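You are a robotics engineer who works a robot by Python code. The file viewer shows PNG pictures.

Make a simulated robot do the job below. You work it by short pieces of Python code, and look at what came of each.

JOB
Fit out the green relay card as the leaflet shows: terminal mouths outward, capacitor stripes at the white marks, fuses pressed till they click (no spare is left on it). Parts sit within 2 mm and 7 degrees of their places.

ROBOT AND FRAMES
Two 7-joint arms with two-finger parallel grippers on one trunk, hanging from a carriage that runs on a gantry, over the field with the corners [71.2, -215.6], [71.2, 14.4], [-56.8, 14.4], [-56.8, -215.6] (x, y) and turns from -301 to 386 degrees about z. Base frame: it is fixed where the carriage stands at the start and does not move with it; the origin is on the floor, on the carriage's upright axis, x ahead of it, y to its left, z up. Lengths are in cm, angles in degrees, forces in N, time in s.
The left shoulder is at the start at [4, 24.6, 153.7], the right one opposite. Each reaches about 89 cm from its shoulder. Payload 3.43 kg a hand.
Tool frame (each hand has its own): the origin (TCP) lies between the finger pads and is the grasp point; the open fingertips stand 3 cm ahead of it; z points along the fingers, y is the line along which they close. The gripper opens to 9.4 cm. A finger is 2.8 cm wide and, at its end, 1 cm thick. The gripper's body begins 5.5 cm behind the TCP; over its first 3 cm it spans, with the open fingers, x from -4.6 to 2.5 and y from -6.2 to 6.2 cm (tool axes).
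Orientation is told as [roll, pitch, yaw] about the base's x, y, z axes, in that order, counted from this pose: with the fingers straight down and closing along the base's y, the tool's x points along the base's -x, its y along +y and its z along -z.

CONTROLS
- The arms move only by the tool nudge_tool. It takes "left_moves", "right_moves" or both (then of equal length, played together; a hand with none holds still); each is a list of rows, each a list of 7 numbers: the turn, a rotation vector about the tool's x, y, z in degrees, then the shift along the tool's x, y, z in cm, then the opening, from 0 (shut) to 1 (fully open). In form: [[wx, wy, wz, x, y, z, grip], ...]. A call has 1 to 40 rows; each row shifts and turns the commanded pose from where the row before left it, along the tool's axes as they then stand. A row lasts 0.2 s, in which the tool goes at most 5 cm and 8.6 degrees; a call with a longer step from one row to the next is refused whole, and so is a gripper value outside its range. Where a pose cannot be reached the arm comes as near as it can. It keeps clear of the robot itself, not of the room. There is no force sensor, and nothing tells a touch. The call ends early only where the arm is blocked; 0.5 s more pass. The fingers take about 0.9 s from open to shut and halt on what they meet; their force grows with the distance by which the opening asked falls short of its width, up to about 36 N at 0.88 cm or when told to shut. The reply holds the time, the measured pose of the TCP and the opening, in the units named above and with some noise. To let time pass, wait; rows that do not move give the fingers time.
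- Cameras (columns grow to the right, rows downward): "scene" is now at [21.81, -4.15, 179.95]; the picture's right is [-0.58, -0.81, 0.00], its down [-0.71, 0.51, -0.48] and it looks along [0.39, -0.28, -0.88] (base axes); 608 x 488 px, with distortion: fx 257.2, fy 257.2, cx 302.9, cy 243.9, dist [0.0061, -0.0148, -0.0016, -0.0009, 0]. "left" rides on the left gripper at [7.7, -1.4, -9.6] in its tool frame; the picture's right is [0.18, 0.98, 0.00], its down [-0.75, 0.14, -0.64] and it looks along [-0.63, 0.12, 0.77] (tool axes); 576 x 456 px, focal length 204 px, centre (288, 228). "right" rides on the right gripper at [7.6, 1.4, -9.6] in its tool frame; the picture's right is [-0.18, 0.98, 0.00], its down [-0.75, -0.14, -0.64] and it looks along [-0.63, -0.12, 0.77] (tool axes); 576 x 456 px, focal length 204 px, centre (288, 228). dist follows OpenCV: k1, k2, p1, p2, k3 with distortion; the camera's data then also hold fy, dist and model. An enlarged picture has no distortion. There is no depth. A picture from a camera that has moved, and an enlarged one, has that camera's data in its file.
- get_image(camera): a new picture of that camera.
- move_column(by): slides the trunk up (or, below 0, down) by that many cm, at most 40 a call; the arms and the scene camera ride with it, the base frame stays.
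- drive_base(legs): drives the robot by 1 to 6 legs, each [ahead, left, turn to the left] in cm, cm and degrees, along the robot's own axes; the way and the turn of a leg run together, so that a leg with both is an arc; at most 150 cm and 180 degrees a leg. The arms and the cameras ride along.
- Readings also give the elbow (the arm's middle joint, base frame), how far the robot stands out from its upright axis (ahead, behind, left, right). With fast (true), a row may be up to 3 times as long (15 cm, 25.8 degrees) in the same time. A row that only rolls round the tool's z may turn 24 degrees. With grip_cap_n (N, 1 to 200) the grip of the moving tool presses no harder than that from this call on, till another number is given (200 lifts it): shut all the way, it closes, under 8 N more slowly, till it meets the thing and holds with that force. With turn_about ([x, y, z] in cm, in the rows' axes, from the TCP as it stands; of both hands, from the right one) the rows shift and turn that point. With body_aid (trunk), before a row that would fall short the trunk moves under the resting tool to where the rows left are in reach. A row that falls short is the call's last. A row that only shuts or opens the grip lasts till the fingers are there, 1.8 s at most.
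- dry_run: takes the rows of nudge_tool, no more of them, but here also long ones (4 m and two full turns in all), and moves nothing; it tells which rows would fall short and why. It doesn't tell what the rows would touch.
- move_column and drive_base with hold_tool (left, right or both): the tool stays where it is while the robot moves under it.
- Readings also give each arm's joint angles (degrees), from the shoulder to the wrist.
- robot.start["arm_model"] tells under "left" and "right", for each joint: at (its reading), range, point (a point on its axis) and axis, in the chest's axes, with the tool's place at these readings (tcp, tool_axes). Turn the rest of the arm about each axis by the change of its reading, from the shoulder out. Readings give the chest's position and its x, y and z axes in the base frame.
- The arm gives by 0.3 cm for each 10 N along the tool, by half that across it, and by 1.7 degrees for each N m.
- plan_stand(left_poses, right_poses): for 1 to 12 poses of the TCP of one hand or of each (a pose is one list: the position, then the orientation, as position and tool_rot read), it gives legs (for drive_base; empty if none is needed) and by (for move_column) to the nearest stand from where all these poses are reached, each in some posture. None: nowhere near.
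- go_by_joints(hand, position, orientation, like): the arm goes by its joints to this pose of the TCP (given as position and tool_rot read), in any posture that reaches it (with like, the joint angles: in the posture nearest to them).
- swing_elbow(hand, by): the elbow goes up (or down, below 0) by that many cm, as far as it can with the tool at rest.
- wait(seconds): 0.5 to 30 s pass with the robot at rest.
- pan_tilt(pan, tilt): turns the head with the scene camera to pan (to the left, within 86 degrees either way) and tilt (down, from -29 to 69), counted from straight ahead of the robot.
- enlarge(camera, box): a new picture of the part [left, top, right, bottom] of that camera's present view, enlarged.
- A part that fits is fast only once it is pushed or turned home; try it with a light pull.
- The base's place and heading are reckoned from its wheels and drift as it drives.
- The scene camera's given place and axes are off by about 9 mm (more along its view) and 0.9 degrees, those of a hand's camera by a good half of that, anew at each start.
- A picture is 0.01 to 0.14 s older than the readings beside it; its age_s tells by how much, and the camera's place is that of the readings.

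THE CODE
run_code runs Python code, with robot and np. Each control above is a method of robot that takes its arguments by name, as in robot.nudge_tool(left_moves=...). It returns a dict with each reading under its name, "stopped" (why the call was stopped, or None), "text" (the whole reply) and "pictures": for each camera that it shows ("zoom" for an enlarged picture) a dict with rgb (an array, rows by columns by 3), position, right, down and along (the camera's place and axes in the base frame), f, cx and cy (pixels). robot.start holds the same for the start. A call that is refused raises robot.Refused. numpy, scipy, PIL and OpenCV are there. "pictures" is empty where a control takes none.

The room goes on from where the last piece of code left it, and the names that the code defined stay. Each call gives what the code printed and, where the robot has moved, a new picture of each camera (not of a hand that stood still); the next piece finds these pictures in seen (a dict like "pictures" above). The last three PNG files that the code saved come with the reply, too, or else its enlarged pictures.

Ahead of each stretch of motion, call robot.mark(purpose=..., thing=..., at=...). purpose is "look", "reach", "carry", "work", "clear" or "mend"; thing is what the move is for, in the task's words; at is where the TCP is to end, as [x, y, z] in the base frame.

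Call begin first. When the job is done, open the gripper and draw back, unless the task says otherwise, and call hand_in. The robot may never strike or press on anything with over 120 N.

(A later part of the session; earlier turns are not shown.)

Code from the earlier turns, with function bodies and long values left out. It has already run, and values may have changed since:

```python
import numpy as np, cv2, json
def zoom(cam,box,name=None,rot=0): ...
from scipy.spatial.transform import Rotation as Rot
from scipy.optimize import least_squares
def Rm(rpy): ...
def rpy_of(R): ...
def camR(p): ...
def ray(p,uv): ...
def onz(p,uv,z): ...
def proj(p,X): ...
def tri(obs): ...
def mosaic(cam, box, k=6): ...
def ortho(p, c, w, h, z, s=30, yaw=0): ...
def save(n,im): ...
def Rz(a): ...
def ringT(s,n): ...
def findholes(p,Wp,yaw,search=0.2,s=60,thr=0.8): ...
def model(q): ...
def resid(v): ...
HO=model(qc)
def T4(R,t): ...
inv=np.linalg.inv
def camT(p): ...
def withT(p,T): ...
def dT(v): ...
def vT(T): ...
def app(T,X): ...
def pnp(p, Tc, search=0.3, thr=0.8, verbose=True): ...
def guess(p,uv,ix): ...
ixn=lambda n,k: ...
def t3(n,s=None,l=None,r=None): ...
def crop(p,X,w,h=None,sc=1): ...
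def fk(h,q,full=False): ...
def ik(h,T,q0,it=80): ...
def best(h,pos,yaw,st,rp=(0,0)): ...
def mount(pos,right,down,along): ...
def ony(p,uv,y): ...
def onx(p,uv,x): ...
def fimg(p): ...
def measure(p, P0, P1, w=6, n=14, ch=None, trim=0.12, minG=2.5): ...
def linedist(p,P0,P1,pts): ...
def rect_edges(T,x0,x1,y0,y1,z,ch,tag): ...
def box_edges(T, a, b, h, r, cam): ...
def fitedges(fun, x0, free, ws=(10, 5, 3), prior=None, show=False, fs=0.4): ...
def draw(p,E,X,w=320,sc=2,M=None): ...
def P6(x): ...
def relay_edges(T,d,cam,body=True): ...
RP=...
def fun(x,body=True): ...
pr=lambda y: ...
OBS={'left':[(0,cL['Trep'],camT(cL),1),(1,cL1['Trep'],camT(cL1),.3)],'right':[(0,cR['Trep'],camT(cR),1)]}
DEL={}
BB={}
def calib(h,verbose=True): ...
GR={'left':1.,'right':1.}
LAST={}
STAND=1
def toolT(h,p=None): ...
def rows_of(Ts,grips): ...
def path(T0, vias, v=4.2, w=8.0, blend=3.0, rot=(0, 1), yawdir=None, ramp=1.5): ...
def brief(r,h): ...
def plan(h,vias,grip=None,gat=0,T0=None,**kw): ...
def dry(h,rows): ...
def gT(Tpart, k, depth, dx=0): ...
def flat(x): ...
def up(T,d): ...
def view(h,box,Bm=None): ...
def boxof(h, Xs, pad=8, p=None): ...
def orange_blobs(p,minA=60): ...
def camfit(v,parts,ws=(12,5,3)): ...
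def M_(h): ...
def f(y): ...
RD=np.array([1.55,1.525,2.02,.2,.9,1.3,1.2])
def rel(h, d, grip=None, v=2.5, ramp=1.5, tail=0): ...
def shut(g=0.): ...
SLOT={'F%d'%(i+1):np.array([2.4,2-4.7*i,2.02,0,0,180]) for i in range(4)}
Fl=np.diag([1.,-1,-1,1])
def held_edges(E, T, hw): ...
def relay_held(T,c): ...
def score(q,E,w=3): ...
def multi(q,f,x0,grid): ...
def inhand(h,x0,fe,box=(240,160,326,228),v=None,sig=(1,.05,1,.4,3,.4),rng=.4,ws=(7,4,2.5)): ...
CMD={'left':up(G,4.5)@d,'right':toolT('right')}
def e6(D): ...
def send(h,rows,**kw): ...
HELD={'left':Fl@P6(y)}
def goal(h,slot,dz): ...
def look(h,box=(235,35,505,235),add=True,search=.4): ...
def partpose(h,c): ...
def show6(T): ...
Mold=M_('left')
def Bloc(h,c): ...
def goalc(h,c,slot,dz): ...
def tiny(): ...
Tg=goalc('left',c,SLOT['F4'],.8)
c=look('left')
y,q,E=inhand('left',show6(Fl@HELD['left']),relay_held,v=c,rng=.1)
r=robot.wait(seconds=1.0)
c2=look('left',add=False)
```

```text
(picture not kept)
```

```python
def tile(h,x0=242,y0=165):
    p=robot.enlarge(camera=h,box=[x0,y0,x0+96,y0+76])['pictures']['zoom'];p['cam']=h;return p
def relay_held(T,c,e=(0,0)):
    d=RD+np.array([e[1],e[1],e[1],0,-e[0],e[0],e[0]])
    return held_edges(relay_edges(T,d,c),T,1.5)
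def inhand(h,x0,fe,v=None,sig=(1,.05,1,.1,3,.3),rng=.4,ws=(7,4,2.5),pm=None,verbose=True,es=(.03,.01)):
    v=v or tile(h);q=withT(v,M_(h));fimg(q);x0=np.r_[np.array(x0,float)[:6],0,0]
    pm=np.r_[x0[0],0,x0[2],0,x0[4],x0[5],0,0] if pm is None else np.r_[pm,0,0]
    f=lambda y:[(q,fe(Fl@P6(y),q['position'],y[6:8]))]
    y=multi(q,f,x0,[np.array([a,0,0,0,0,0,0,0]) for a in np.arange(-rng,rng+.01,.05)])
    y,inf=fitedges(f,y,range(8),ws=ws,prior=lambda y:(y-pm)/np.r_[sig,es]*.3)
    if verbose:print('inhand',y,'med %.2f inl %.2f n %d'%(inf['med'],inf['inl'],inf['n']))
    return y[:6],q,f(y)[0][1]
for i in range(4): y,q,E=inhand('left',[-.26,0,-1.7,0,.5,0],relay_held,rng=.05,v=tile('left',242+i,165-i))
tiny()
```

```text
inhand [-0.316 -0.027 -1.777  0.064  0.506  0.441  0.006  0.015] med 0.07 inl 0.99 n 80
inhand [-0.316 -0.026 -1.776  0.066  0.509  0.432  0.007  0.015] med 0.06 inl 0.99 n 80
inhand [-0.316 -0.026 -1.777  0.062  0.511  0.431  0.007  0.015] med 0.06 inl 0.99 n 80
inhand [-0.316 -0.027 -1.777  0.061  0.509  0.442  0.007  0.016] med 0.07 inl 0.99 n 80
at 15 s; pictures: o.png
```

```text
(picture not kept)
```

```python
HELD['left']=Fl@P6([-.29,-.022,-1.74,0.1,.5,.4])
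def corr(h,c,slot,dz,gain_rot=1.):
    # tool-frame move that takes the held part from its measured pose to dz above its slot
    Tt=camT(c)@inv(M_(h));d=inv(Tt)@up(P6(slot),dz)@inv(HELD[h]);return d
print(show6(partpose('left',c2)))
d=corr('left',c2,SLOT['F4'],.65);print(e6(d))
r=send('left',rel('left',d,v=.3,ramp=1,tail=1))
c=look('left',add=False);print(show6(partpose('left',c)))
hz=crop(c,HO[ixn('N4',0)],300,300,5);hz2=crop(c,HO[ixn('N4',2)],300,300,5)
save('o.png',np.hstack([hz,hz2,crop(c,[.85,-12.1,0],400,300,1.3)]))
```

```text
[   2.25   -12.018    2.913   -0.548   -0.221 -179.682]
[ 0.543 -0.227  0.321 -0.146 -0.066  0.242]
t 16.3 left [53.36, -36.68, 91.89] [-0.1, 0.1, -6.2] w 2.98 q [-22.6, 19.8, -43.3, 105.6, 7.9, -75.9, 33.0] 
   meas-cmd [-0.01 -0.31  0.01 -0.02 -0.01  0.05]
pnp n 42 rms 0.089 vs predicted [-0.05  0.06 -0.04  0.15 -0.09 -0.23]
[  2.38  -12.067   2.632   0.225   0.472 179.866]
at 16 s; pictures: scene, o.png
```

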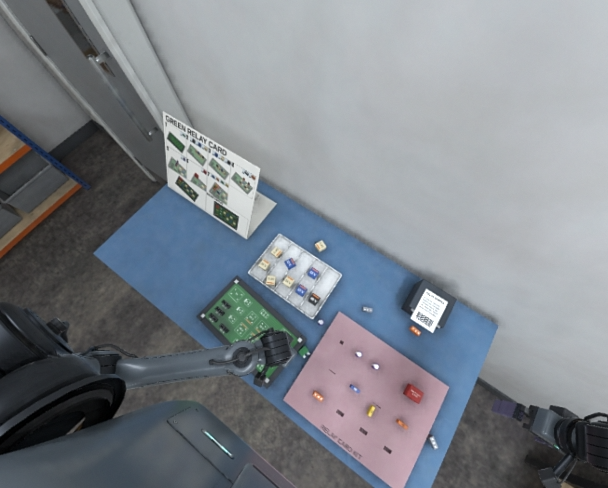

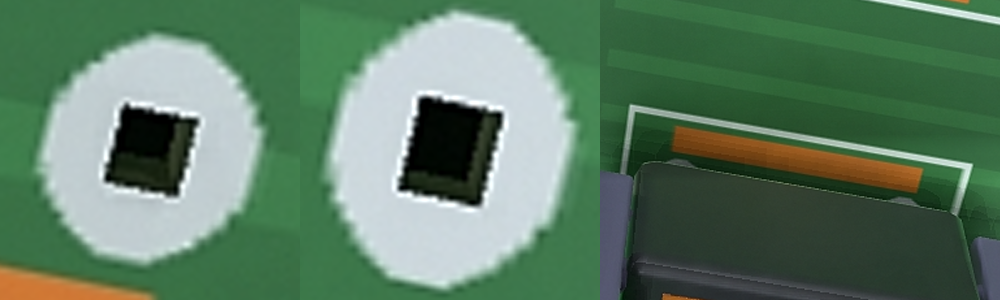

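```python
def shift(h,c,dcard):
    Tt=camT(c)@inv(M_(h));return T4(np.eye(3),Tt[:3,:3].T@np.array(dcard,float))
robot.mark(purpose='work',thing='black 48 V relay',at=[float(a) for a in CMD['left'][:3,3]-[0,0,.7]])
r=send('left',rel('left',shift('left',c,[.02,-.033,-.66]),v=.25,ramp=1,tail=1))
c=look('left',add=False);y,q,E=inhand('left',show6(Fl@HELD['left']),relay_held,rng=.1);print(show6(partpose('left',c)))
save('o.png',crop(c,[1.85,-12.1,0.5],600,500,1.3))
```

```text
t 17.3 left [53.24, -36.79, 91.85] [0.0, 0.7, -6.1] w 2.98 q [-22.3, 19.5, -43.4, 105.1, 7.9, -76.3, 33.0] 
   meas-cmd [-0.39  0.06  0.04  0.05 -0.08 -0.58]
pnp n 40 rms 0.085 vs predicted [ 0.09 -0.01 -0.16  0.16 -0.11 -0.13]
inhand [-0.315 -0.028 -1.774  0.021  0.553  0.511  0.006  0.013] med 0.09 inl 0.99 n 80
[  2.334 -12.158   2.491  -0.003  -0.006 179.88 ]
at 17 s; pictures: scene, o.png
```

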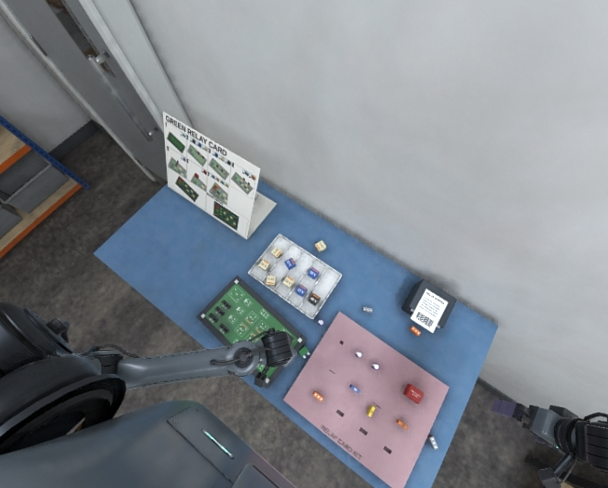

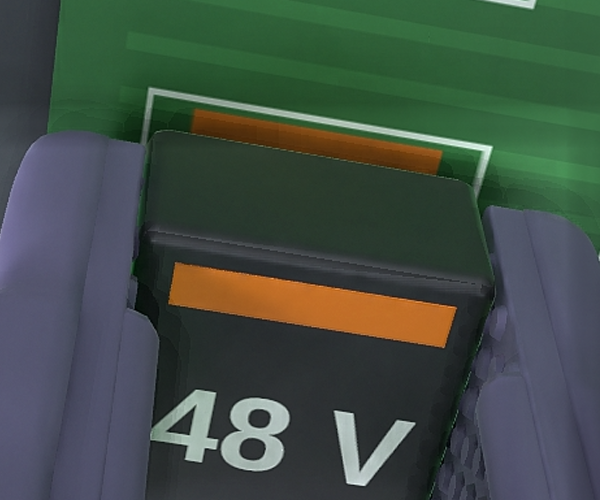

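```python
HELD['left']=Fl@P6([-.285,-.022,-1.732,0.1,.5,.45])
def row(h,c,dc,grip=None):
    d=shift(h,c,dc);return [0,0,0,*[float(a) for a in d[:3,3]],float(GR[h] if grip is None else grip)]
r=send('left',[row('left',c,[0,0,.38]),row('left',c,[.033,.03,0]),row('left',c,[.033,.03,0]),row('left',c,[0,0,0])])
c=look('left',box=(235,35,415,175),add=False);print(show6(partpose('left',c)))
tiny()
```

```text
t 18.2 left [53.21, -36.79, 91.6] [0.0, 0.3, -6.2] w 2.98 q [-22.5, 19.5, -43.1, 105.1, 7.7, -75.9, 32.9] 
   meas-cmd [-0.27 -0.13 -0.08  0.12  0.04  0.03]
pnp n 15 rms 0.105 vs predicted [ 0.05 -0.11 -0.06  0.06 -0.01 -0.19]
[  2.393 -12.092   2.387   0.119   0.215 179.904]
at 18 s; pictures: scene, o.png
```

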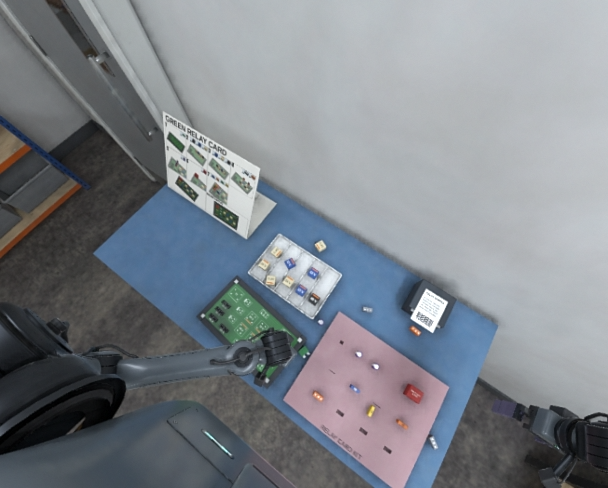

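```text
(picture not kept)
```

```python
r=send('left',[row('left',c,[0,0,-.3]),row('left',c,[0,0,-.3]),row('left',c,[0,0,0])])
c=look('left',box=(235,35,505,175),add=False);print(show6(partpose('left',c)))
y,q,E=inhand('left',show6(Fl@HELD['left']),relay_held,rng=.1)
save('o.png',crop(c,[1.85,-12.1,0.5],600,400,1.3))
```

```text
t 19.0 left [53.33, -36.79, 91.42] [0.2, 0.5, -6.1] w 2.98 q [-22.2, 19.1, -43.2, 104.1, 7.7, -75.6, 32.9] 
   meas-cmd [-0.32  0.1  -0.07  0.16 -0.1  -0.24]
pnp n 19 rms 0.103 vs predicted [-0.03  0.01 -0.03  0.15 -0.   -0.11]
[  2.399 -12.102   2.013  -0.059   0.056 179.95 ]
inhand [-0.314 -0.027 -1.771  0.035  0.611  0.46   0.006  0.009] med 0.07 inl 1.00 n 80
at 19 s; pictures: scene, left, o.png
```

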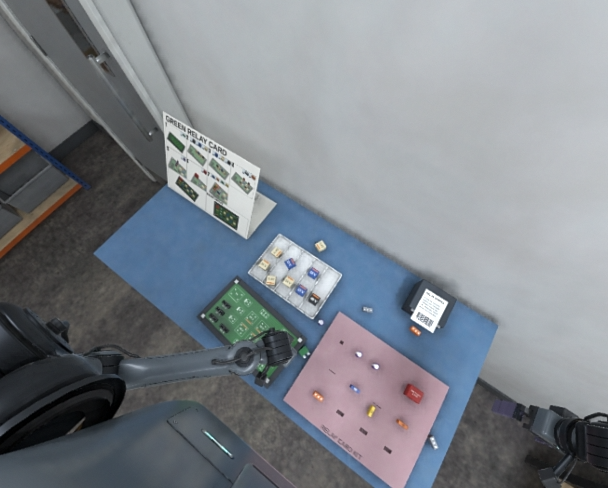

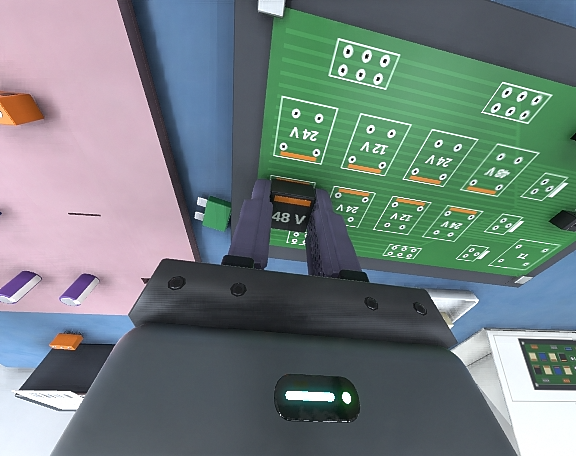

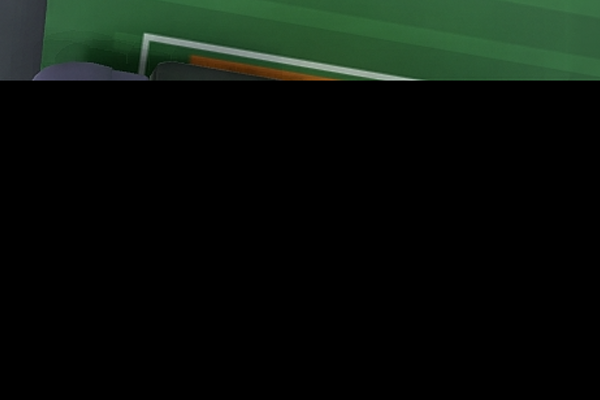

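```python
PLACED={'F4':'relay'}
for o in(c,):OBS['left'].append((1,c['Trep'],camT(c),1))
OBS['left'].append((1,c2['Trep'],camT(c2),1))
# keep the camera mount as it is; only re-estimate the card's place for this stand
def reB(h,last=12):
    ob=[o for o in OBS[h] if o[0]==STAND][-last:]
    def res(v):
        Bm=T4(Rz(v[0]),v[1:]);return np.concatenate([wt*e6(inv(Tr@DEL[h])@Bm@Tc)/[.1,.1,.1,.08,.08,.08] for j,Tr,Tc,wt in ob])
    s=least_squares(res,[-5.7,52.3,-24.4,87.55]);BB[h,STAND]=T4(Rz(s.x[0]),s.x[1:]);print('B',s.x)
reB('left')
W=lambda cm:float(cm/9.42)
fl3=lambda T:[round(float(a),1) for a in T[:3,3]]
def leave_to(h,Th,wopen,wnext,thing,Tgrasp,zsafe=7.,yawdir=None,rot=(.12,.85),done=None,v=4.2):
    # let go, rise, and flow on to the hover pose Th over the next part
    T0=CMD[h];z=BB[h,STAND][2,3]+zsafe+3
    if wopen is not None:
        robot.mark(purpose='clear',thing=done or 'placed part',at=[*fl3(T0)[:2],round(z,1)])
        send(h,shut(W(wopen)))
    robot.mark(purpose='reach',thing=thing,at=fl3(Tgrasp))
    rows=plan(h,[[*T0[:2,3],max(z,T0[2,3]+1)],[*Th[:2,3],max(z,Th[2,3]+2)],Th],T0=T0,grip=W(wnext),gat=.3,rot=rot,yawdir=yawdir,blend=2.5,v=v)
    t=robot.dry_run(**{h+'_moves':rows[:40]})['text']
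    if 'every row' not in t: print(t);return None
    return send(h,rows)
G=BB['left',1]@gT(flat(RP['C']),0,1.3);print(fl3(G),rpy_of(G[:3,:3]))
r=leave_to('left',up(G,4),3.7,4.8,'beige 24 V relay',G,zsafe=5.5,done='black 48 V relay')
def seepart(h,x0,fe,rng=.5,box=(243,120,333,190),free=(0,1,2,5),zs=.08,ws=(9,5,3)):
    v=view(h,list(box));fimg(v);x0=np.array(x0,float)
    f=lambda y:[(v,fe(P6(y),v['position']))]
    g=np.arange(-rng,rng+.01,.1);y=multi(v,f,x0,[np.array([a,b,0,0,0,0]) for a in g for b in g])
    y,inf=fitedges(f,y,free,ws=ws,prior=lambda y:np.r_[(y[2]-x0[2])/zs*.5])
    print('seen',y,'off',(y-x0).round(2),'med %.2f inl %.2f n %d'%(inf['med'],inf['inl'],inf['n']))
    return y,v,f(y)[0][1]
y,v,E=seepart('left',flat(RP['C']) is None or np.r_[RP['C'][:3],0,0,RP['C'][5]],lambda T,c:relay_edges(T,RD,c))
save('o.png',draw(v,E,y[:3],w=400,sc=1))
```

```text
B [ -5.584  52.346 -24.534  87.543]
[68.7, -20.3, 90.4] [ 0.     0.    28.018]
t 19.8 left [53.35, -36.73, 91.05] [-0.1, 0.4, -6.1] w 3.69 q [-22.5, 18.9, -42.7, 103.8, 7.4, -74.9, 32.7] 
   meas-cmd [-0.02 -0.08 -0.03  0.12  0.06  0.02]
t 22.1 left [68.7, -20.03, 94.35] [0.2, 0.1, 28.0] w 4.77 q [-16.4, -1.1, 2.2, 100.5, 5.1, -84.1, 20.5] 
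   meas-cmd [-0.06 -0.05  0.15 -0.14  0.11 -0.02]
seen [  16.107    5.857    1.258    0.       0.    -146.765] off [ 0.21  0.04  0.1   0.    0.   -0.37] med 0.20 inl 0.81 n 109
at 22 s; pictures: scene, left, o.png
```

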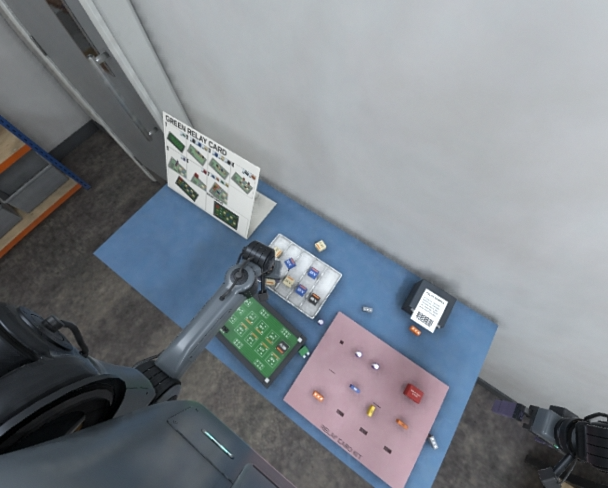

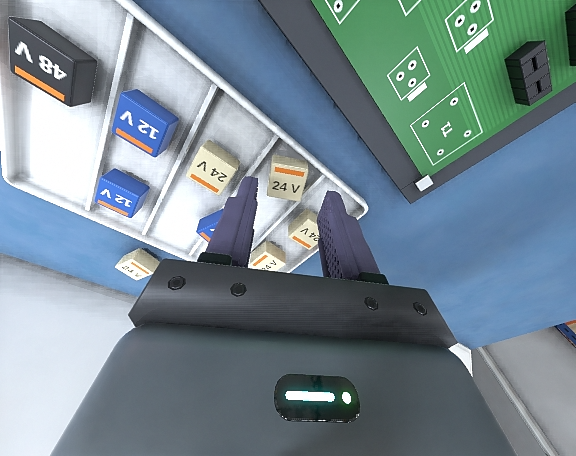

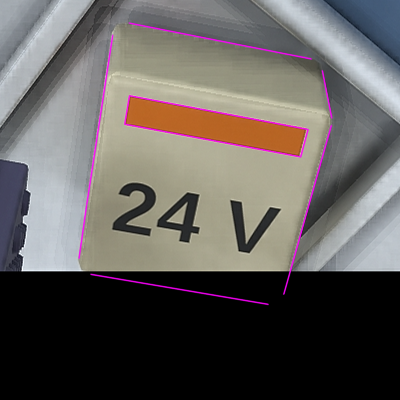

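```python
def grasp(h,v,Tpart,k,depth,dx=0,cap=None,close=True,vv=2.):
    Tt=camT(v)@inv(M_(h));d=inv(Tt)@gT(Tpart,k,depth,dx)
    e=vT(inv(CMD[h])@toolT(h));d=T4(np.eye(3),.5*e[3:])@d
    kw={} if cap is None else dict(grip_cap_n=cap)
    return send(h,rel(h,d,v=vv)+([[0,0,0,0,0,0,GR[h]]]+shut() if close else []),**kw)
OFF=np.array([.03,.005,.04,0,0,0])
def held_relay(h,k,depth=1.3,x0=None):
    y,q,E=inhand(h,[0,0,depth-3,0,0,-k] if x0 is None else x0,relay_held,rng=.4 if x0 is None else .1)
    HELD[h]=Fl@P6(y+OFF);LAST['y']=y;return q,E
def carry(h,slot,dz,thing,lift=5.5,yawdir=None,rot=(.1,.8),over=2.5,v=4.2):
    Tg=goal(h,slot,dz);T0=CMD[h];z=max(Tg[2,3]+over,T0[2,3]+lift)
    robot.mark(purpose='carry',thing=thing,at=fl3(goal(h,slot,0)))
    rows=plan(h,[[*T0[:2,3],z],[*Tg[:2,3],z],Tg],T0=T0,rot=rot,yawdir=yawdir,blend=2.5,ramp=2.5,v=v)
    t=robot.dry_run(**{h+'_moves':rows[:40]})['text']
    if 'every row' not in t: print(t);return None
    return send(h,rows)
def where(h,slot,box=(150,35,505,235),add=False):
    c=look(h,box=box,add=add);P=partpose(h,c);e=show6(T4(P6(slot)[:3,:3],[0,0,0])@inv(P6(slot))@P@T4(P6(slot)[:3,:3].T,[0,0,0]))
    print('   part-slot',e.round(3));LAST['c']=c;LAST['e']=e;return c,e
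r=grasp('left',v,flat(y),0,1.3)
q,E=held_relay('left',0)
r=carry('left',SLOT['F3'],1.6,'beige 24 V relay')
q,E=held_relay('left',0,x0=LAST['y']);c,e=where('left',SLOT['F3'],box=(235,35,505,235),add=True)
save('o.png',draw(q,E,[0,0,2.5],w=400,sc=1))
```

```text
t 23.9 left [68.77, -20.26, 90.72] [0.1, 0.0, 27.9] w 2.97 q [-14.8, -1.6, 2.5, 93.1, 4.9, -78.2, 20.3] 
   meas-cmd [-0.21 -0.1  -0.09 -0.1   0.1  -0.12]
inhand [-0.084 -0.022 -2.078  0.027 -0.103  0.33   0.001  0.014] med 0.05 inl 0.94 n 79
t 26.1 left [53.61, -32.17, 93.23] [0.1, -0.1, -5.8] w 2.97 q [-30.0, 18.8, -31.5, 110.7, 5.7, -75.6, 24.8] 
   meas-cmd [ 0.   -0.12 -0.25  0.16 -0.07 -0.01]
inhand [-0.094 -0.021 -2.084  0.021  0.265  0.331  0.002  0.022] med 0.04 inl 1.00 n 79
pnp n 46 rms 0.080 vs predicted [ 0.1  -0.13  0.03  0.05 -0.05 -0.07]
   part-slot [-0.251 -0.071  1.613 -0.093 -0.395  0.146]
at 26 s; pictures: scene, left, o.png
```

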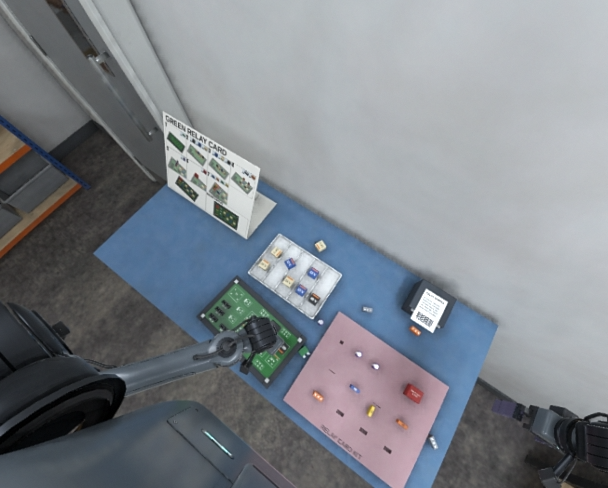

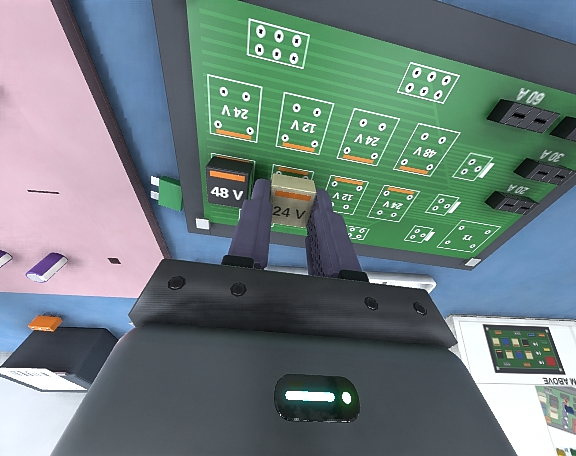

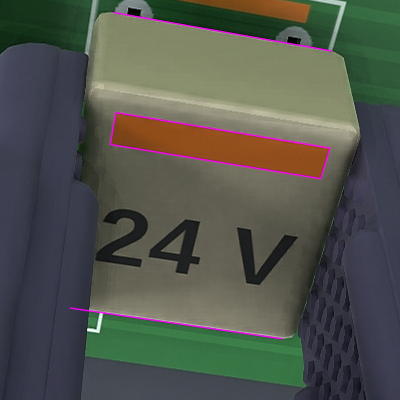

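```python
LOG=[]
def step(h,slot,z,gain=1.,v=.5,rotc=False,box=(235,35,505,235),bias=(0,0)):
    c,e=LAST['c'],LAST['e'];dc=np.array([-e[0]*gain+bias[0],-e[1]*gain+bias[1],z-e[2]])
    d=shift(h,c,dc)
    if rotc:
        d=corr(h,c,slot,z)
    send(h,rel(h,d,v=v,ramp=1,tail=1));e0=e
    c,e=where(h,slot,box=box);LOG.append((dc,e[:3]-e0[:3]));return c,e
c,e=step('left',SLOT['F3'],.6)
tiny()
```

```text
t 27.2 left [54.1, -32.07, 92.24] [0.1, -0.1, -5.7] w 2.97 q [-29.0, 18.7, -31.0, 108.6, 2.1, -74.5, 27.9] 
   meas-cmd [-0.02 -0.09 -0.18  0.1   0.06 -0.02]
pnp n 43 rms 0.088 vs predicted [ 0.06 -0.04 -0.07 -0.04 -0.01 -0.06]
   part-slot [ 0.118  0.071  0.632 -0.055 -0.413  0.209]
at 27 s; pictures: scene, left, o.png
```

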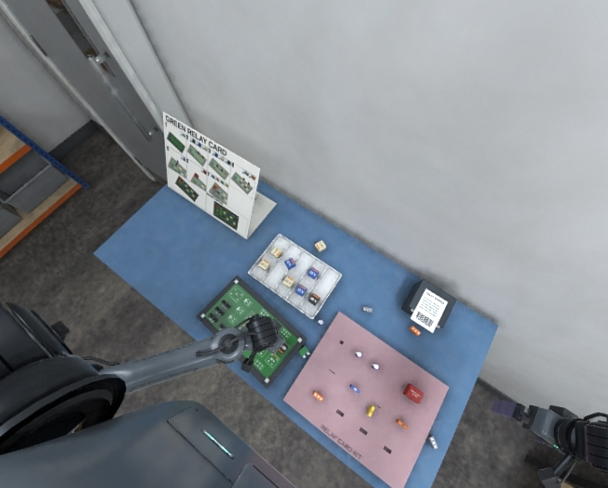

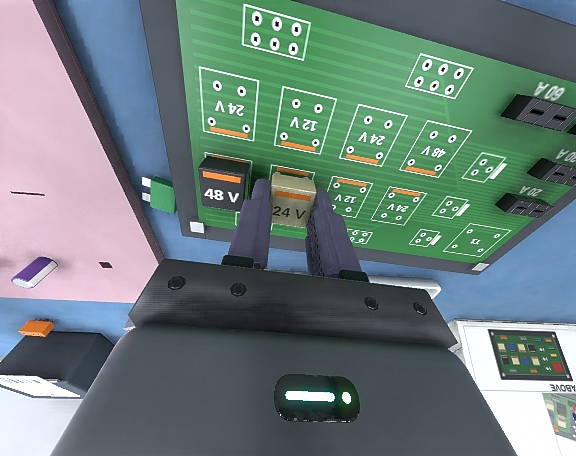

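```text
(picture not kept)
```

```python
c,e=step('left',SLOT['F3'],.36,gain=.9,v=.15)
tiny()
```

```text
t 28.1 left [54.01, -32.12, 92.15] [0.2, -0.1, -5.7] w 2.97 q [-28.6, 19.0, -31.8, 108.3, 2.8, -74.3, 28.1] 
   meas-cmd [-0.16 -0.1  -0.28 -0.03 -0.06 -0.25]
pnp n 44 rms 0.088 vs predicted [ 0.03 -0.12 -0.02  0.08 -0.12 -0.04]
   part-slot [ 0.058 -0.031  0.505  0.053 -0.457  0.22 ]
at 28 s; pictures: scene, o.png
```

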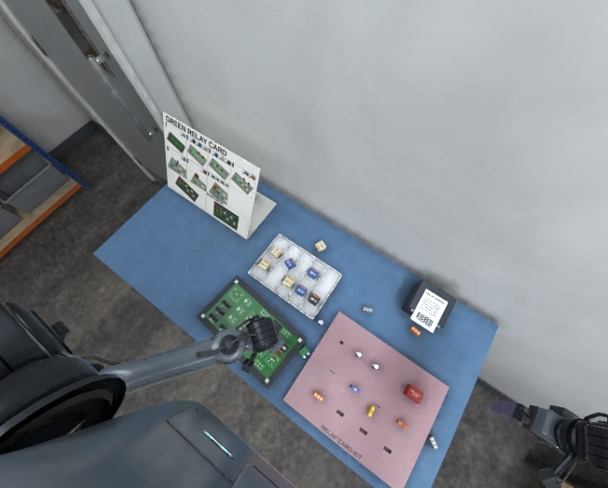

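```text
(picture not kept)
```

```python
def slide(h,slot,dz=0,gain=1.15,box=(235,35,505,235),bias=(0,0)):
    c,e=LAST['c'],LAST['e'];dc=np.array([-e[0]*gain+bias[0],-e[1]*gain+bias[1],dz])
    send(h,[row(h,c,dc/2),row(h,c,dc/2),row(h,c,[0,0,0])]);e0=e
    c,e=where(h,slot,box=box);LOG.append((dc,e[:3]-e0[:3]));return c,e
c,e=slide('left',SLOT['F3'])
tiny()
```

```text
t 28.8 left [53.91, -31.93, 92.08] [-0.1, -0.1, -5.7] w 2.97 q [-29.0, 18.7, -31.1, 108.3, 2.2, -74.0, 27.9] 
   meas-cmd [ 0.14 -0.01 -0.1   0.12 -0.04 -0.12]
pnp n 42 rms 0.083 vs predicted [-0.11  0.09  0.    0.02 -0.04  0.03]
   part-slot [-0.031  0.038  0.399 -0.044 -0.477  0.156]
at 29 s; pictures: scene, o.png
```

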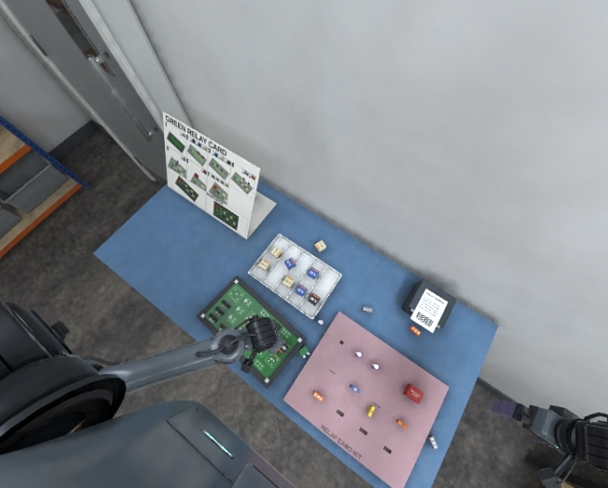

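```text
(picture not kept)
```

```python
def press(h,slot,thing,extra=.18,box=(235,35,505,235)):
    c,e=LAST['c'],LAST['e'];dz=-(e[2]+extra)
    robot.mark(purpose='work',thing=thing,at=fl3(up(CMD[h],dz)))
    send(h,[row(h,c,[0,0,dz/2]),row(h,c,[0,0,dz/2]),row(h,c,[0,0,0])])
    return where(h,slot,box=box)
c,e=press('left',SLOT['F3'],'beige 24 V relay')
q,E=held_relay('left',0,x0=LAST['y'])
save('o.png',crop(c,[1.85,-7.4,0.5],600,400,1.3))
```

```text
t 29.5 left [54.05, -32.05, 91.66] [0.0, -0.1, -5.7] w 2.97 q [-28.6, 18.7, -31.5, 107.4, 2.5, -73.6, 28.0] 
   meas-cmd [-0.08 -0.06 -0.26  0.17  0.11 -0.31]
pnp n 42 rms 0.086 vs predicted [ 0.07 -0.09  0.   -0.11  0.02  0.04]
   part-slot [-0.023  0.03   0.006  0.004 -0.38   0.203]
inhand [-0.092 -0.02  -2.08   0.018  0.282  0.321  0.002  0.02 ] med 0.04 inl 0.99 n 79
at 30 s; pictures: scene, left, o.png
```

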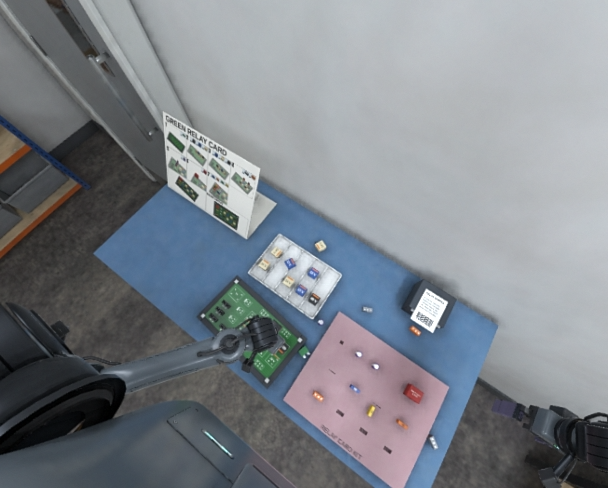

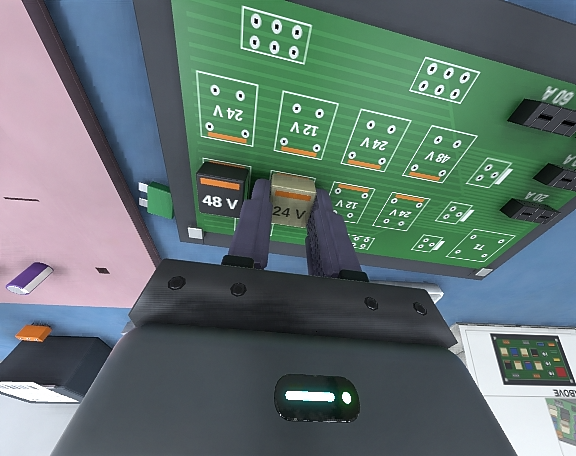

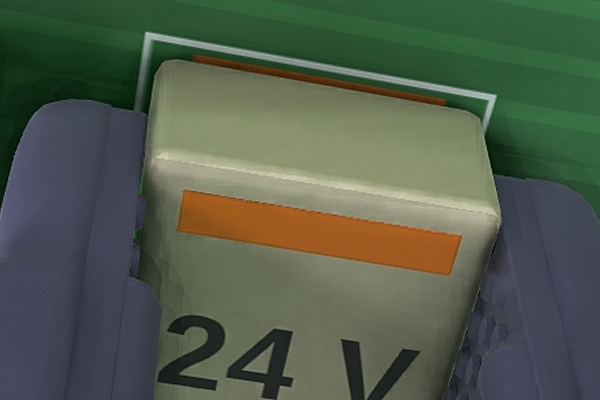

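```python
PLACED['F3']='relay'
def leave_to(h,Th,wopen,wnext,thing,Tgrasp,zsafe=7.,yawdir=None,rot=(.12,.85),done=None,v=4.2,relax=.15,gat=.3):
    z=BB[h,STAND][2,3]+zsafe+3
    if wopen is not None:
        robot.mark(purpose='clear',thing=done or 'placed part',at=[*fl3(CMD[h])[:2],round(z,1)])
        send(h,[[0,0,0,0,0,-relax,GR[h]]]+shut(W(wopen)))
    T0=CMD[h]
    robot.mark(purpose='reach',thing=thing,at=fl3(Tgrasp))
    rows=plan(h,[[*T0[:2,3],max(z,T0[2,3]+1)],[*Th[:2,3],max(z,Th[2,3]+2)],Th],T0=T0,grip=W(wnext),gat=gat,rot=rot,yawdir=yawdir,blend=2.5,v=v,ramp=2)
    t=robot.dry_run(**{h+'_moves':rows[:40]})['text']
    if 'every row' not in t: print(t);return None
    return send(h,rows)
def relx(n): return np.r_[RP[n][:3],0,0,RP[n][5]]
relE=lambda T,c:relay_edges(T,RD,c)
G=BB['left',1]@gT(flat(RP['G']),90,1.3);print(fl3(G),rpy_of(G[:3,:3]))
r=leave_to('left',up(G,4),3.6,4.8,'blue 12 V relay',G,zsafe=5.5,done='beige 24 V relay',rot=(.15,.9))
y,v,E=seepart('left',relx('G'),relE,box=(243,138,333,208))
save('o.png',draw(v,E,y[:3],w=400,sc=1))
```

```text
[79.4, -31.0, 90.4] [  0.      0.    -89.693]
t 30.5 left [53.91, -32.1, 91.59] [0.0, -0.1, -5.7] w 3.57 q [-28.6, 18.7, -31.6, 107.3, 2.6, -73.5, 28.0] 
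   meas-cmd [-0.07 -0.04 -0.15  0.02 -0.03 -0.03]
t 34.1 left [79.26, -30.9, 94.47] [-0.3, 0.1, -89.6] w 4.76 q [7.2, 3.6, -11.2, 77.8, -41.8, -82.7, -37.2] 
   meas-cmd [ 0.42  0.16 -0.19 -0.06 -0.44 -0.08]
seen [27.279 -4.096  1.144  0.     0.     5.611] off [-0.29 -0.31  0.    0.    0.   -0.28] med 0.30 inl 0.84 n 122
at 34 s; pictures: scene, left, o.png
```

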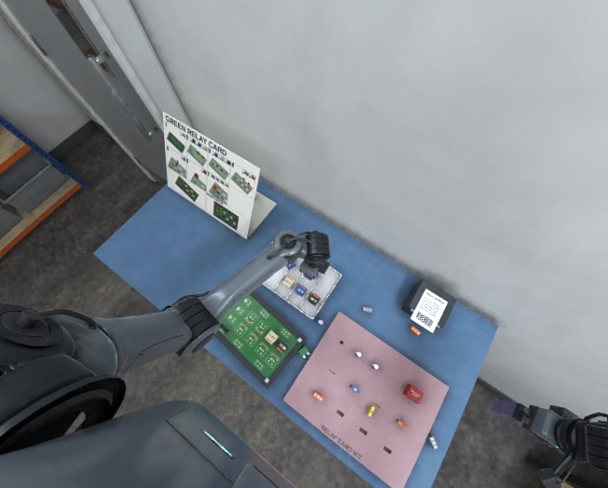

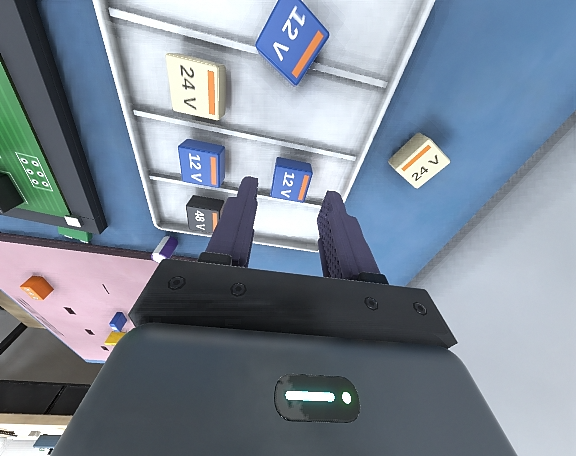

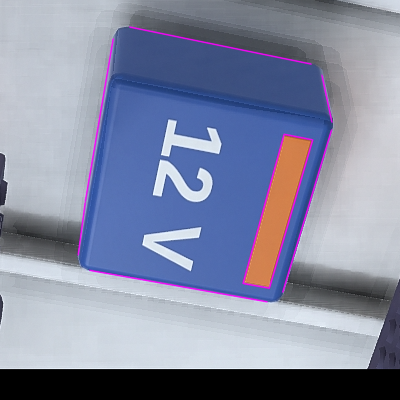

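```python
def grasp(h,v,Tpart,k,depth,dx=0,cap=None,close=True,vv=2.):
    Tt=camT(v)@inv(M_(h));d=inv(Tt)@gT(Tpart,k,depth+.08,dx)
    e=vT(inv(CMD[h])@toolT(h));d=T4(np.eye(3),.3*e[3:])@d
    kw={} if cap is None else dict(grip_cap_n=cap)
    return send(h,rel(h,d,v=vv)+([[0,0,0,0,0,0,GR[h]]]+shut() if close else []),**kw)
r=grasp('left',v,flat(y),90,1.3)
q,E=held_relay('left',90)
r=carry('left',SLOT['F2'],1.6,'blue 12 V relay',yawdir=1,rot=(.1,.85),lift=6)
q,E=held_relay('left',90,x0=LAST['y']);c,e=where('left',SLOT['F2'],box=(150,35,505,235),add=True)
save('o.png',draw(q,E,[0,0,2.5],w=400,sc=1))
```

```text
t 36.6 left [79.18, -31.13, 90.23] [0.5, 0.0, -90.0] w 3.01 q [9.8, 7.2, -19.2, 69.7, -35.9, -73.2, -37.2] 
   meas-cmd [-0.07  0.17 -0.2   0.08 -0.34 -0.12]
inhand [  0.021   0.006  -1.616   0.147  -0.343 -89.858   0.001   0.01 ] med 0.03 inl 1.00 n 81
t 42.4 left [54.42, -27.17, 92.96] [-0.3, -0.3, 84.4] w 3.01 q [-37.4, -1.8, -14.1, 110.3, 32.7, -70.9, 63.3] 
   meas-cmd [-0.01 -0.17 -0.05 -0.1   0.17 -0.01]
inhand [  0.043   0.013  -1.585   0.316  -0.41  -89.82   -0.     -0.001] med 0.04 inl 1.00 n 81
pnp n 31 rms 0.088 vs predicted [ 0.01  0.06 -0.02 -0.06 -0.12 -0.18]
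   part-slot [-0.073 -0.114  1.698 -0.01   0.111  0.14 ]
at 42 s; pictures: scene, left, o.png
```

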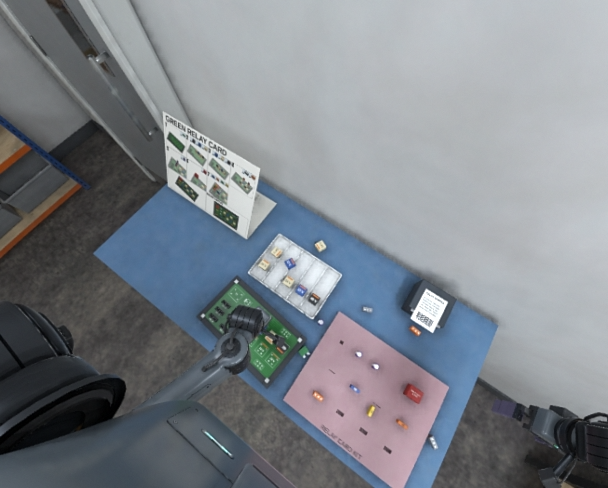

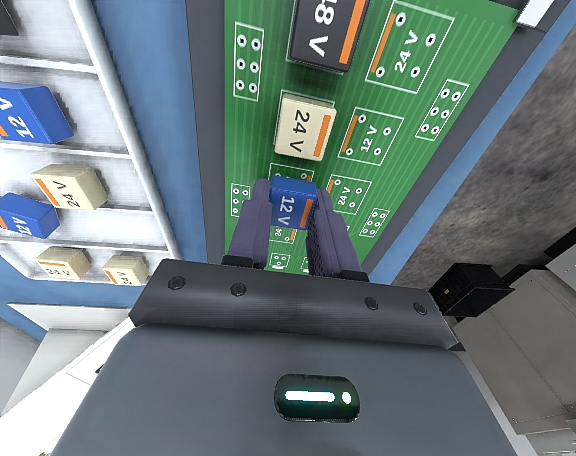

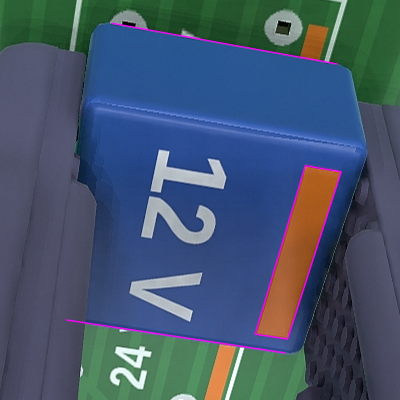

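```python
BX=(200,5,470,215)
c,e=step('left',SLOT['F2'],.72,gain=.8,box=BX)
c,e=step('left',SLOT['F2'],.36,gain=.9,v=.2,box=BX)
tiny()
```

```text
t 43.5 left [54.41, -27.17, 92.0] [-0.3, -0.2, 84.2] w 3.01 q [-37.0, -3.3, -12.5, 108.5, 30.8, -69.6, 63.2] 
   meas-cmd [-0.09 -0.14 -0.16 -0.12  0.14 -0.07]
pnp n 25 rms 0.110 vs predicted [ 0.01 -0.11  0.02 -0.   -0.13 -0.21]
   part-slot [-0.005 -0.036  0.8   -0.019  0.08   0.115]
t 44.6 left [54.49, -27.36, 91.56] [-0.3, -0.2, 84.5] w 3.01 q [-36.8, -3.8, -11.9, 107.6, 30.1, -69.0, 63.2] 
   meas-cmd [-0.08 -0.2  -0.09 -0.08  0.02 -0.24]
pnp n 23 rms 0.095 vs predicted [ 0.11  0.01 -0.04  0.05 -0.22 -0.09]
   part-slot [ 0.041 -0.076  0.36  -0.075  0.102  0.158]
at 45 s; pictures: scene, left, o.png
```

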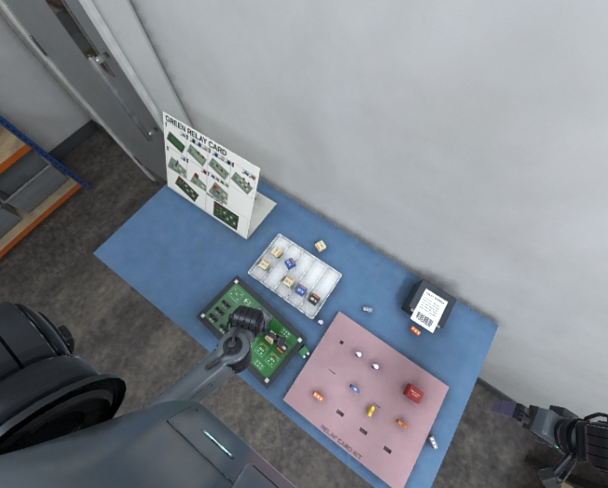

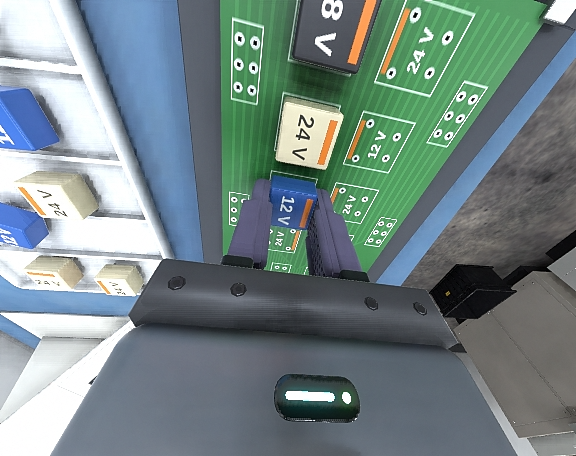

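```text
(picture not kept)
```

```python
c,e=press('left',SLOT['F2'],'blue 12 V relay',box=BX)
y,q,E=inhand('left',LAST['y'],relay_held,rng=.1)
save('o.png',crop(c,[2.4,-3.5,0.5],600,400,1.3))
```

```text
t 45.3 left [54.44, -27.32, 91.34] [-0.3, -0.1, 84.3] w 3.01 q [-36.7, -4.5, -11.2, 107.1, 29.2, -68.6, 63.2] 
   meas-cmd [-0.11  0.   -0.15 -0.16  0.09 -0.43]
pnp n 23 rms 0.110 vs predicted [ 0.02 -0.11  0.01  0.03 -0.24 -0.21]
   part-slot [ 0.035 -0.07   0.109 -0.173  0.09   0.112]
inhand [  0.324   0.12   -1.172   2.79   -1.228 -89.305  -0.009  -0.005] med 0.08 inl 0.99 n 81
at 45 s; pictures: scene, o.png
```

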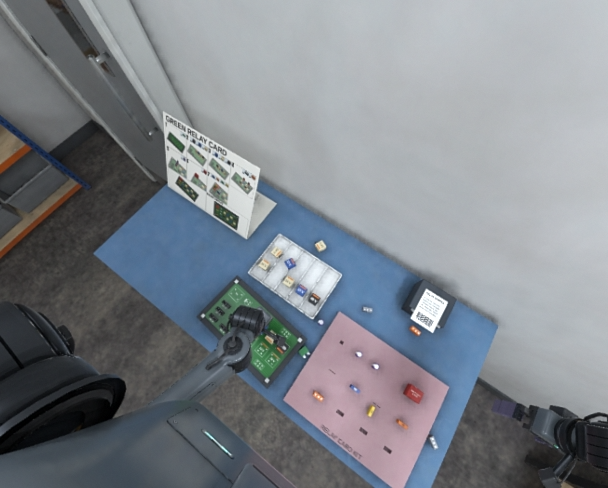

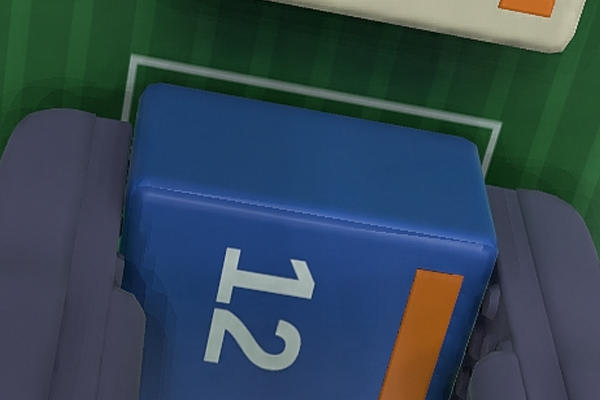

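```python
def PH(y): return T4(Rot.from_euler('XYZ',y[3:6],degrees=True).as_matrix(),y[:3])
Y0={'left':(-.02,.05),'right':(0.,0.)}
def inhand(h,x0,fe,v=None,rng=.4,ws=(7,4,2.5),verbose=True,free=(0,2,4,5,6,7),es=(.004,.012),zs=1.,ps=1.5,zr=0):
    v=v or tile(h);q=withT(v,M_(h));fimg(q);x0=np.r_[np.array(x0,float)[:6],0,0];x0[1],x0[3]=Y0[h]
    f=lambda y:[(q,fe(Fl@PH(y),q['position'],y[6:8]))]
    y=multi(q,f,x0,[np.array([a,0,b,0,0,0,0,0]) for a in np.arange(-rng,rng+.01,.05) for b in np.arange(-zr,zr+.01,.15)])
    y,inf=fitedges(f,y,free,ws=ws,prior=lambda y:np.repeat(np.r_[(y[6]-.003)/es[0],(y[7]-.012)/es[1],(y[4]-x0[4])/ps,(y[2]-x0[2])/zs]*.1,4))
    if verbose:print('inhand',y,'med %.2f inl %.2f n %d'%(inf['med'],inf['inl'],inf['n']))
    return y[:6],q,f(y)[0][1]
def held_relay(h,k,depth=1.3,x0=None,v=None):
    y,q,E=inhand(h,[0,0,depth-3,0,0,-k] if x0 is None else x0,relay_held,rng=.4 if x0 is None else .1,v=v)
    HELD[h]=Fl@PH(y);LAST['y']=y;return q,E
def err(h,slot,c): return show6(T4(P6(slot)[:3,:3],[0,0,0])@inv(P6(slot))@partpose(h,c)@T4(P6(slot)[:3,:3].T,[0,0,0]))
q,E=held_relay('left',90);print(err('left',SLOT['F2'],c))
tiny()
```

```text
inhand [ -0.035  -0.02   -1.707   0.05   -0.174 -89.972   0.003   0.013] med 0.08 inl 0.91 n 89
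[-0.001  0.038 -0.052 -0.031 -0.37  -0.041]
at 45 s; pictures: o.png
```

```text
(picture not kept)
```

```python
PLACED['F2']='relay';Y0['left']=(-.013,.05);reB('left')
G=BB['left',1]@gT(flat(RP['A']),0,1.3);print(fl3(G),rpy_of(G[:3,:3]))
r=leave_to('left',up(G,4),3.7,4.6,'beige 24 V relay',G,zsafe=5.5,done='blue 12 V relay',relax=.25)
y,v,E=seepart('left',relx('A'),relE,box=(243,138,333,208))
save('o.png',draw(v,E,y[:3],w=400,sc=1))
```

```text
B [ -5.57   52.344 -24.508  87.529]
[78.2, -15.5, 90.4] [ 0.     0.    85.638]
t 46.2 left [54.5, -27.19, 91.18] [-0.2, -0.1, 84.3] w 3.73 q [-36.6, -4.5, -11.0, 107.1, 29.1, -68.8, 63.1] 
   meas-cmd [-0.12  0.12  0.03 -0.02  0.   -0.24]
t 48.7 left [77.91, -15.73, 94.43] [0.0, -0.2, 85.4] w 4.66 q [1.2, -2.2, 6.0, 83.9, 26.8, -84.3, 52.7] 
   meas-cmd [-0.06 -0.31  0.16  0.27  0.23 -0.12]
seen [ 24.939  11.48    1.267   0.      0.    -88.814] off [ 0.08 -0.    0.11  0.    0.   -0.02] med 0.33 inl 0.71 n 122
at 49 s; pictures: scene, left, o.png
```

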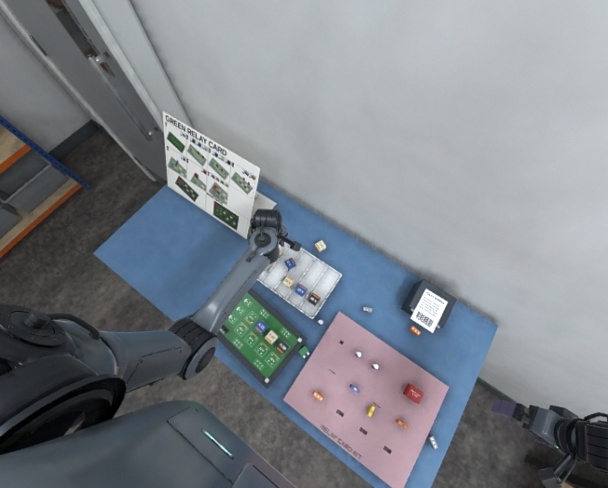

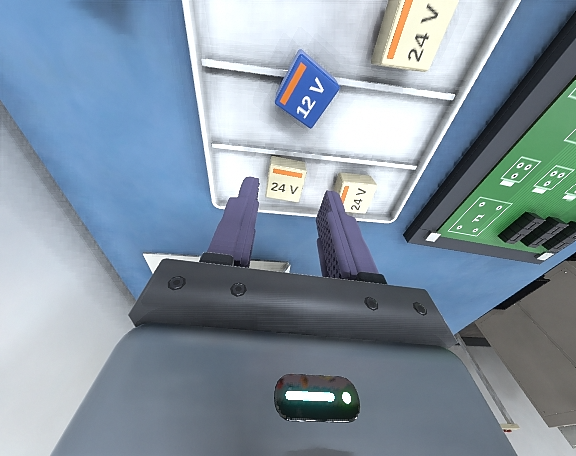

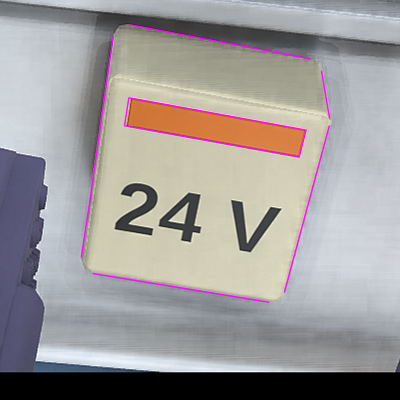

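```python
def held_relay(h,k,depth=1.3,x0=None,v=None):
    a=[0,0,depth-3,0,0,-k] if x0 is None else x0;rng=.4 if x0 is None else .1
    if k%180==0:
        y,q,E=inhand(h,a,relay_held,rng=rng,v=v,free=(0,1,2,4,5,6,7),es=(.03,.012));HELD[h]=Fl@PH(y+OFF*.8)
    else:
        y,q,E=inhand(h,a,relay_held,rng=rng,v=v);HELD[h]=Fl@PH(y)
    LAST['y']=y;return q,E
BX=(235,35,505,235)
r=grasp('left',v,flat(y),0,1.3)
q,E=held_relay('left',0)
r=carry('left',SLOT['F1'],1.6,'beige 24 V relay')
q,E=held_relay('left',0,x0=LAST['y']);c,e=where('left',SLOT['F1'],box=(145,35,505,235),add=True)
BX=(145,35,415,175)
if abs(e[:2]).max()<.45 and abs(e[5])<1:
    c,e=step('left',SLOT['F1'],.7,gain=.8,box=BX)
    c,e=step('left',SLOT['F1'],.34,gain=.9,v=.2,box=BX)
save('o.png',draw(q,E,[0,0,2.5],w=400,sc=1))
```

```text
t 50.7 left [78.33, -15.47, 90.51] [0.0, 0.0, 85.7] w 2.96 q [4.0, -4.7, 11.0, 75.0, 23.9, -76.9, 51.7] 
   meas-cmd [-0.05 -0.33  0.03  0.1   0.29 -0.17]
inhand [-0.018 -0.013 -1.893  0.05   0.419  0.134  0.001  0.019] med 0.05 inl 1.00 n 88
t 54.5 left [54.92, -22.57, 93.01] [0.0, 0.4, -5.6] w 2.96 q [-37.8, 6.0, -3.2, 111.7, -9.8, -73.8, 10.0] 
   meas-cmd [ 0.15 -0.12 -0.07  0.02  0.04 -0.01]
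inhand [-0.028 -0.015 -1.907  0.05   0.566  0.157  0.003  0.021] med 0.04 inl 0.99 n 88
pnp n 24 rms 0.078 vs predicted [ 0.08  0.06  0.05  0.02 -0.08 -0.07]
   part-slot [-0.138  0.056  1.586 -0.09  -0.176  0.099]
t 55.3 left [55.03, -22.79, 92.27] [0.0, 0.4, -5.6] w 2.96 q [-37.1, 6.4, -3.9, 110.1, -9.2, -72.8, 10.1] 
   meas-cmd [ 0.03 -0.13 -0.02  0.05 -0.01 -0.17]
pnp n 15 rms 0.094 vs predicted [-0.01  0.03 -0.12  0.06 -0.13 -0.04]
   part-slot [-0.055 -0.013  0.815 -0.08  -0.305  0.155]
t 56.4 left [55.02, -22.79, 92.02] [0.1, 0.3, -5.6] w 2.96 q [-37.0, 6.5, -4.1, 109.6, -9.1, -72.3, 10.2] 
   meas-cmd [ 0.02 -0.2  -0.13  0.02  0.08 -0.26]
pnp n 14 rms 0.081 vs predicted [-0.08 -0.11 -0.07 -0.07 -0.13 -0.13]
   part-slot [ 0.011 -0.078  0.514 -0.135 -0.445  0.138]
at 56 s; pictures: scene, left, o.png
```

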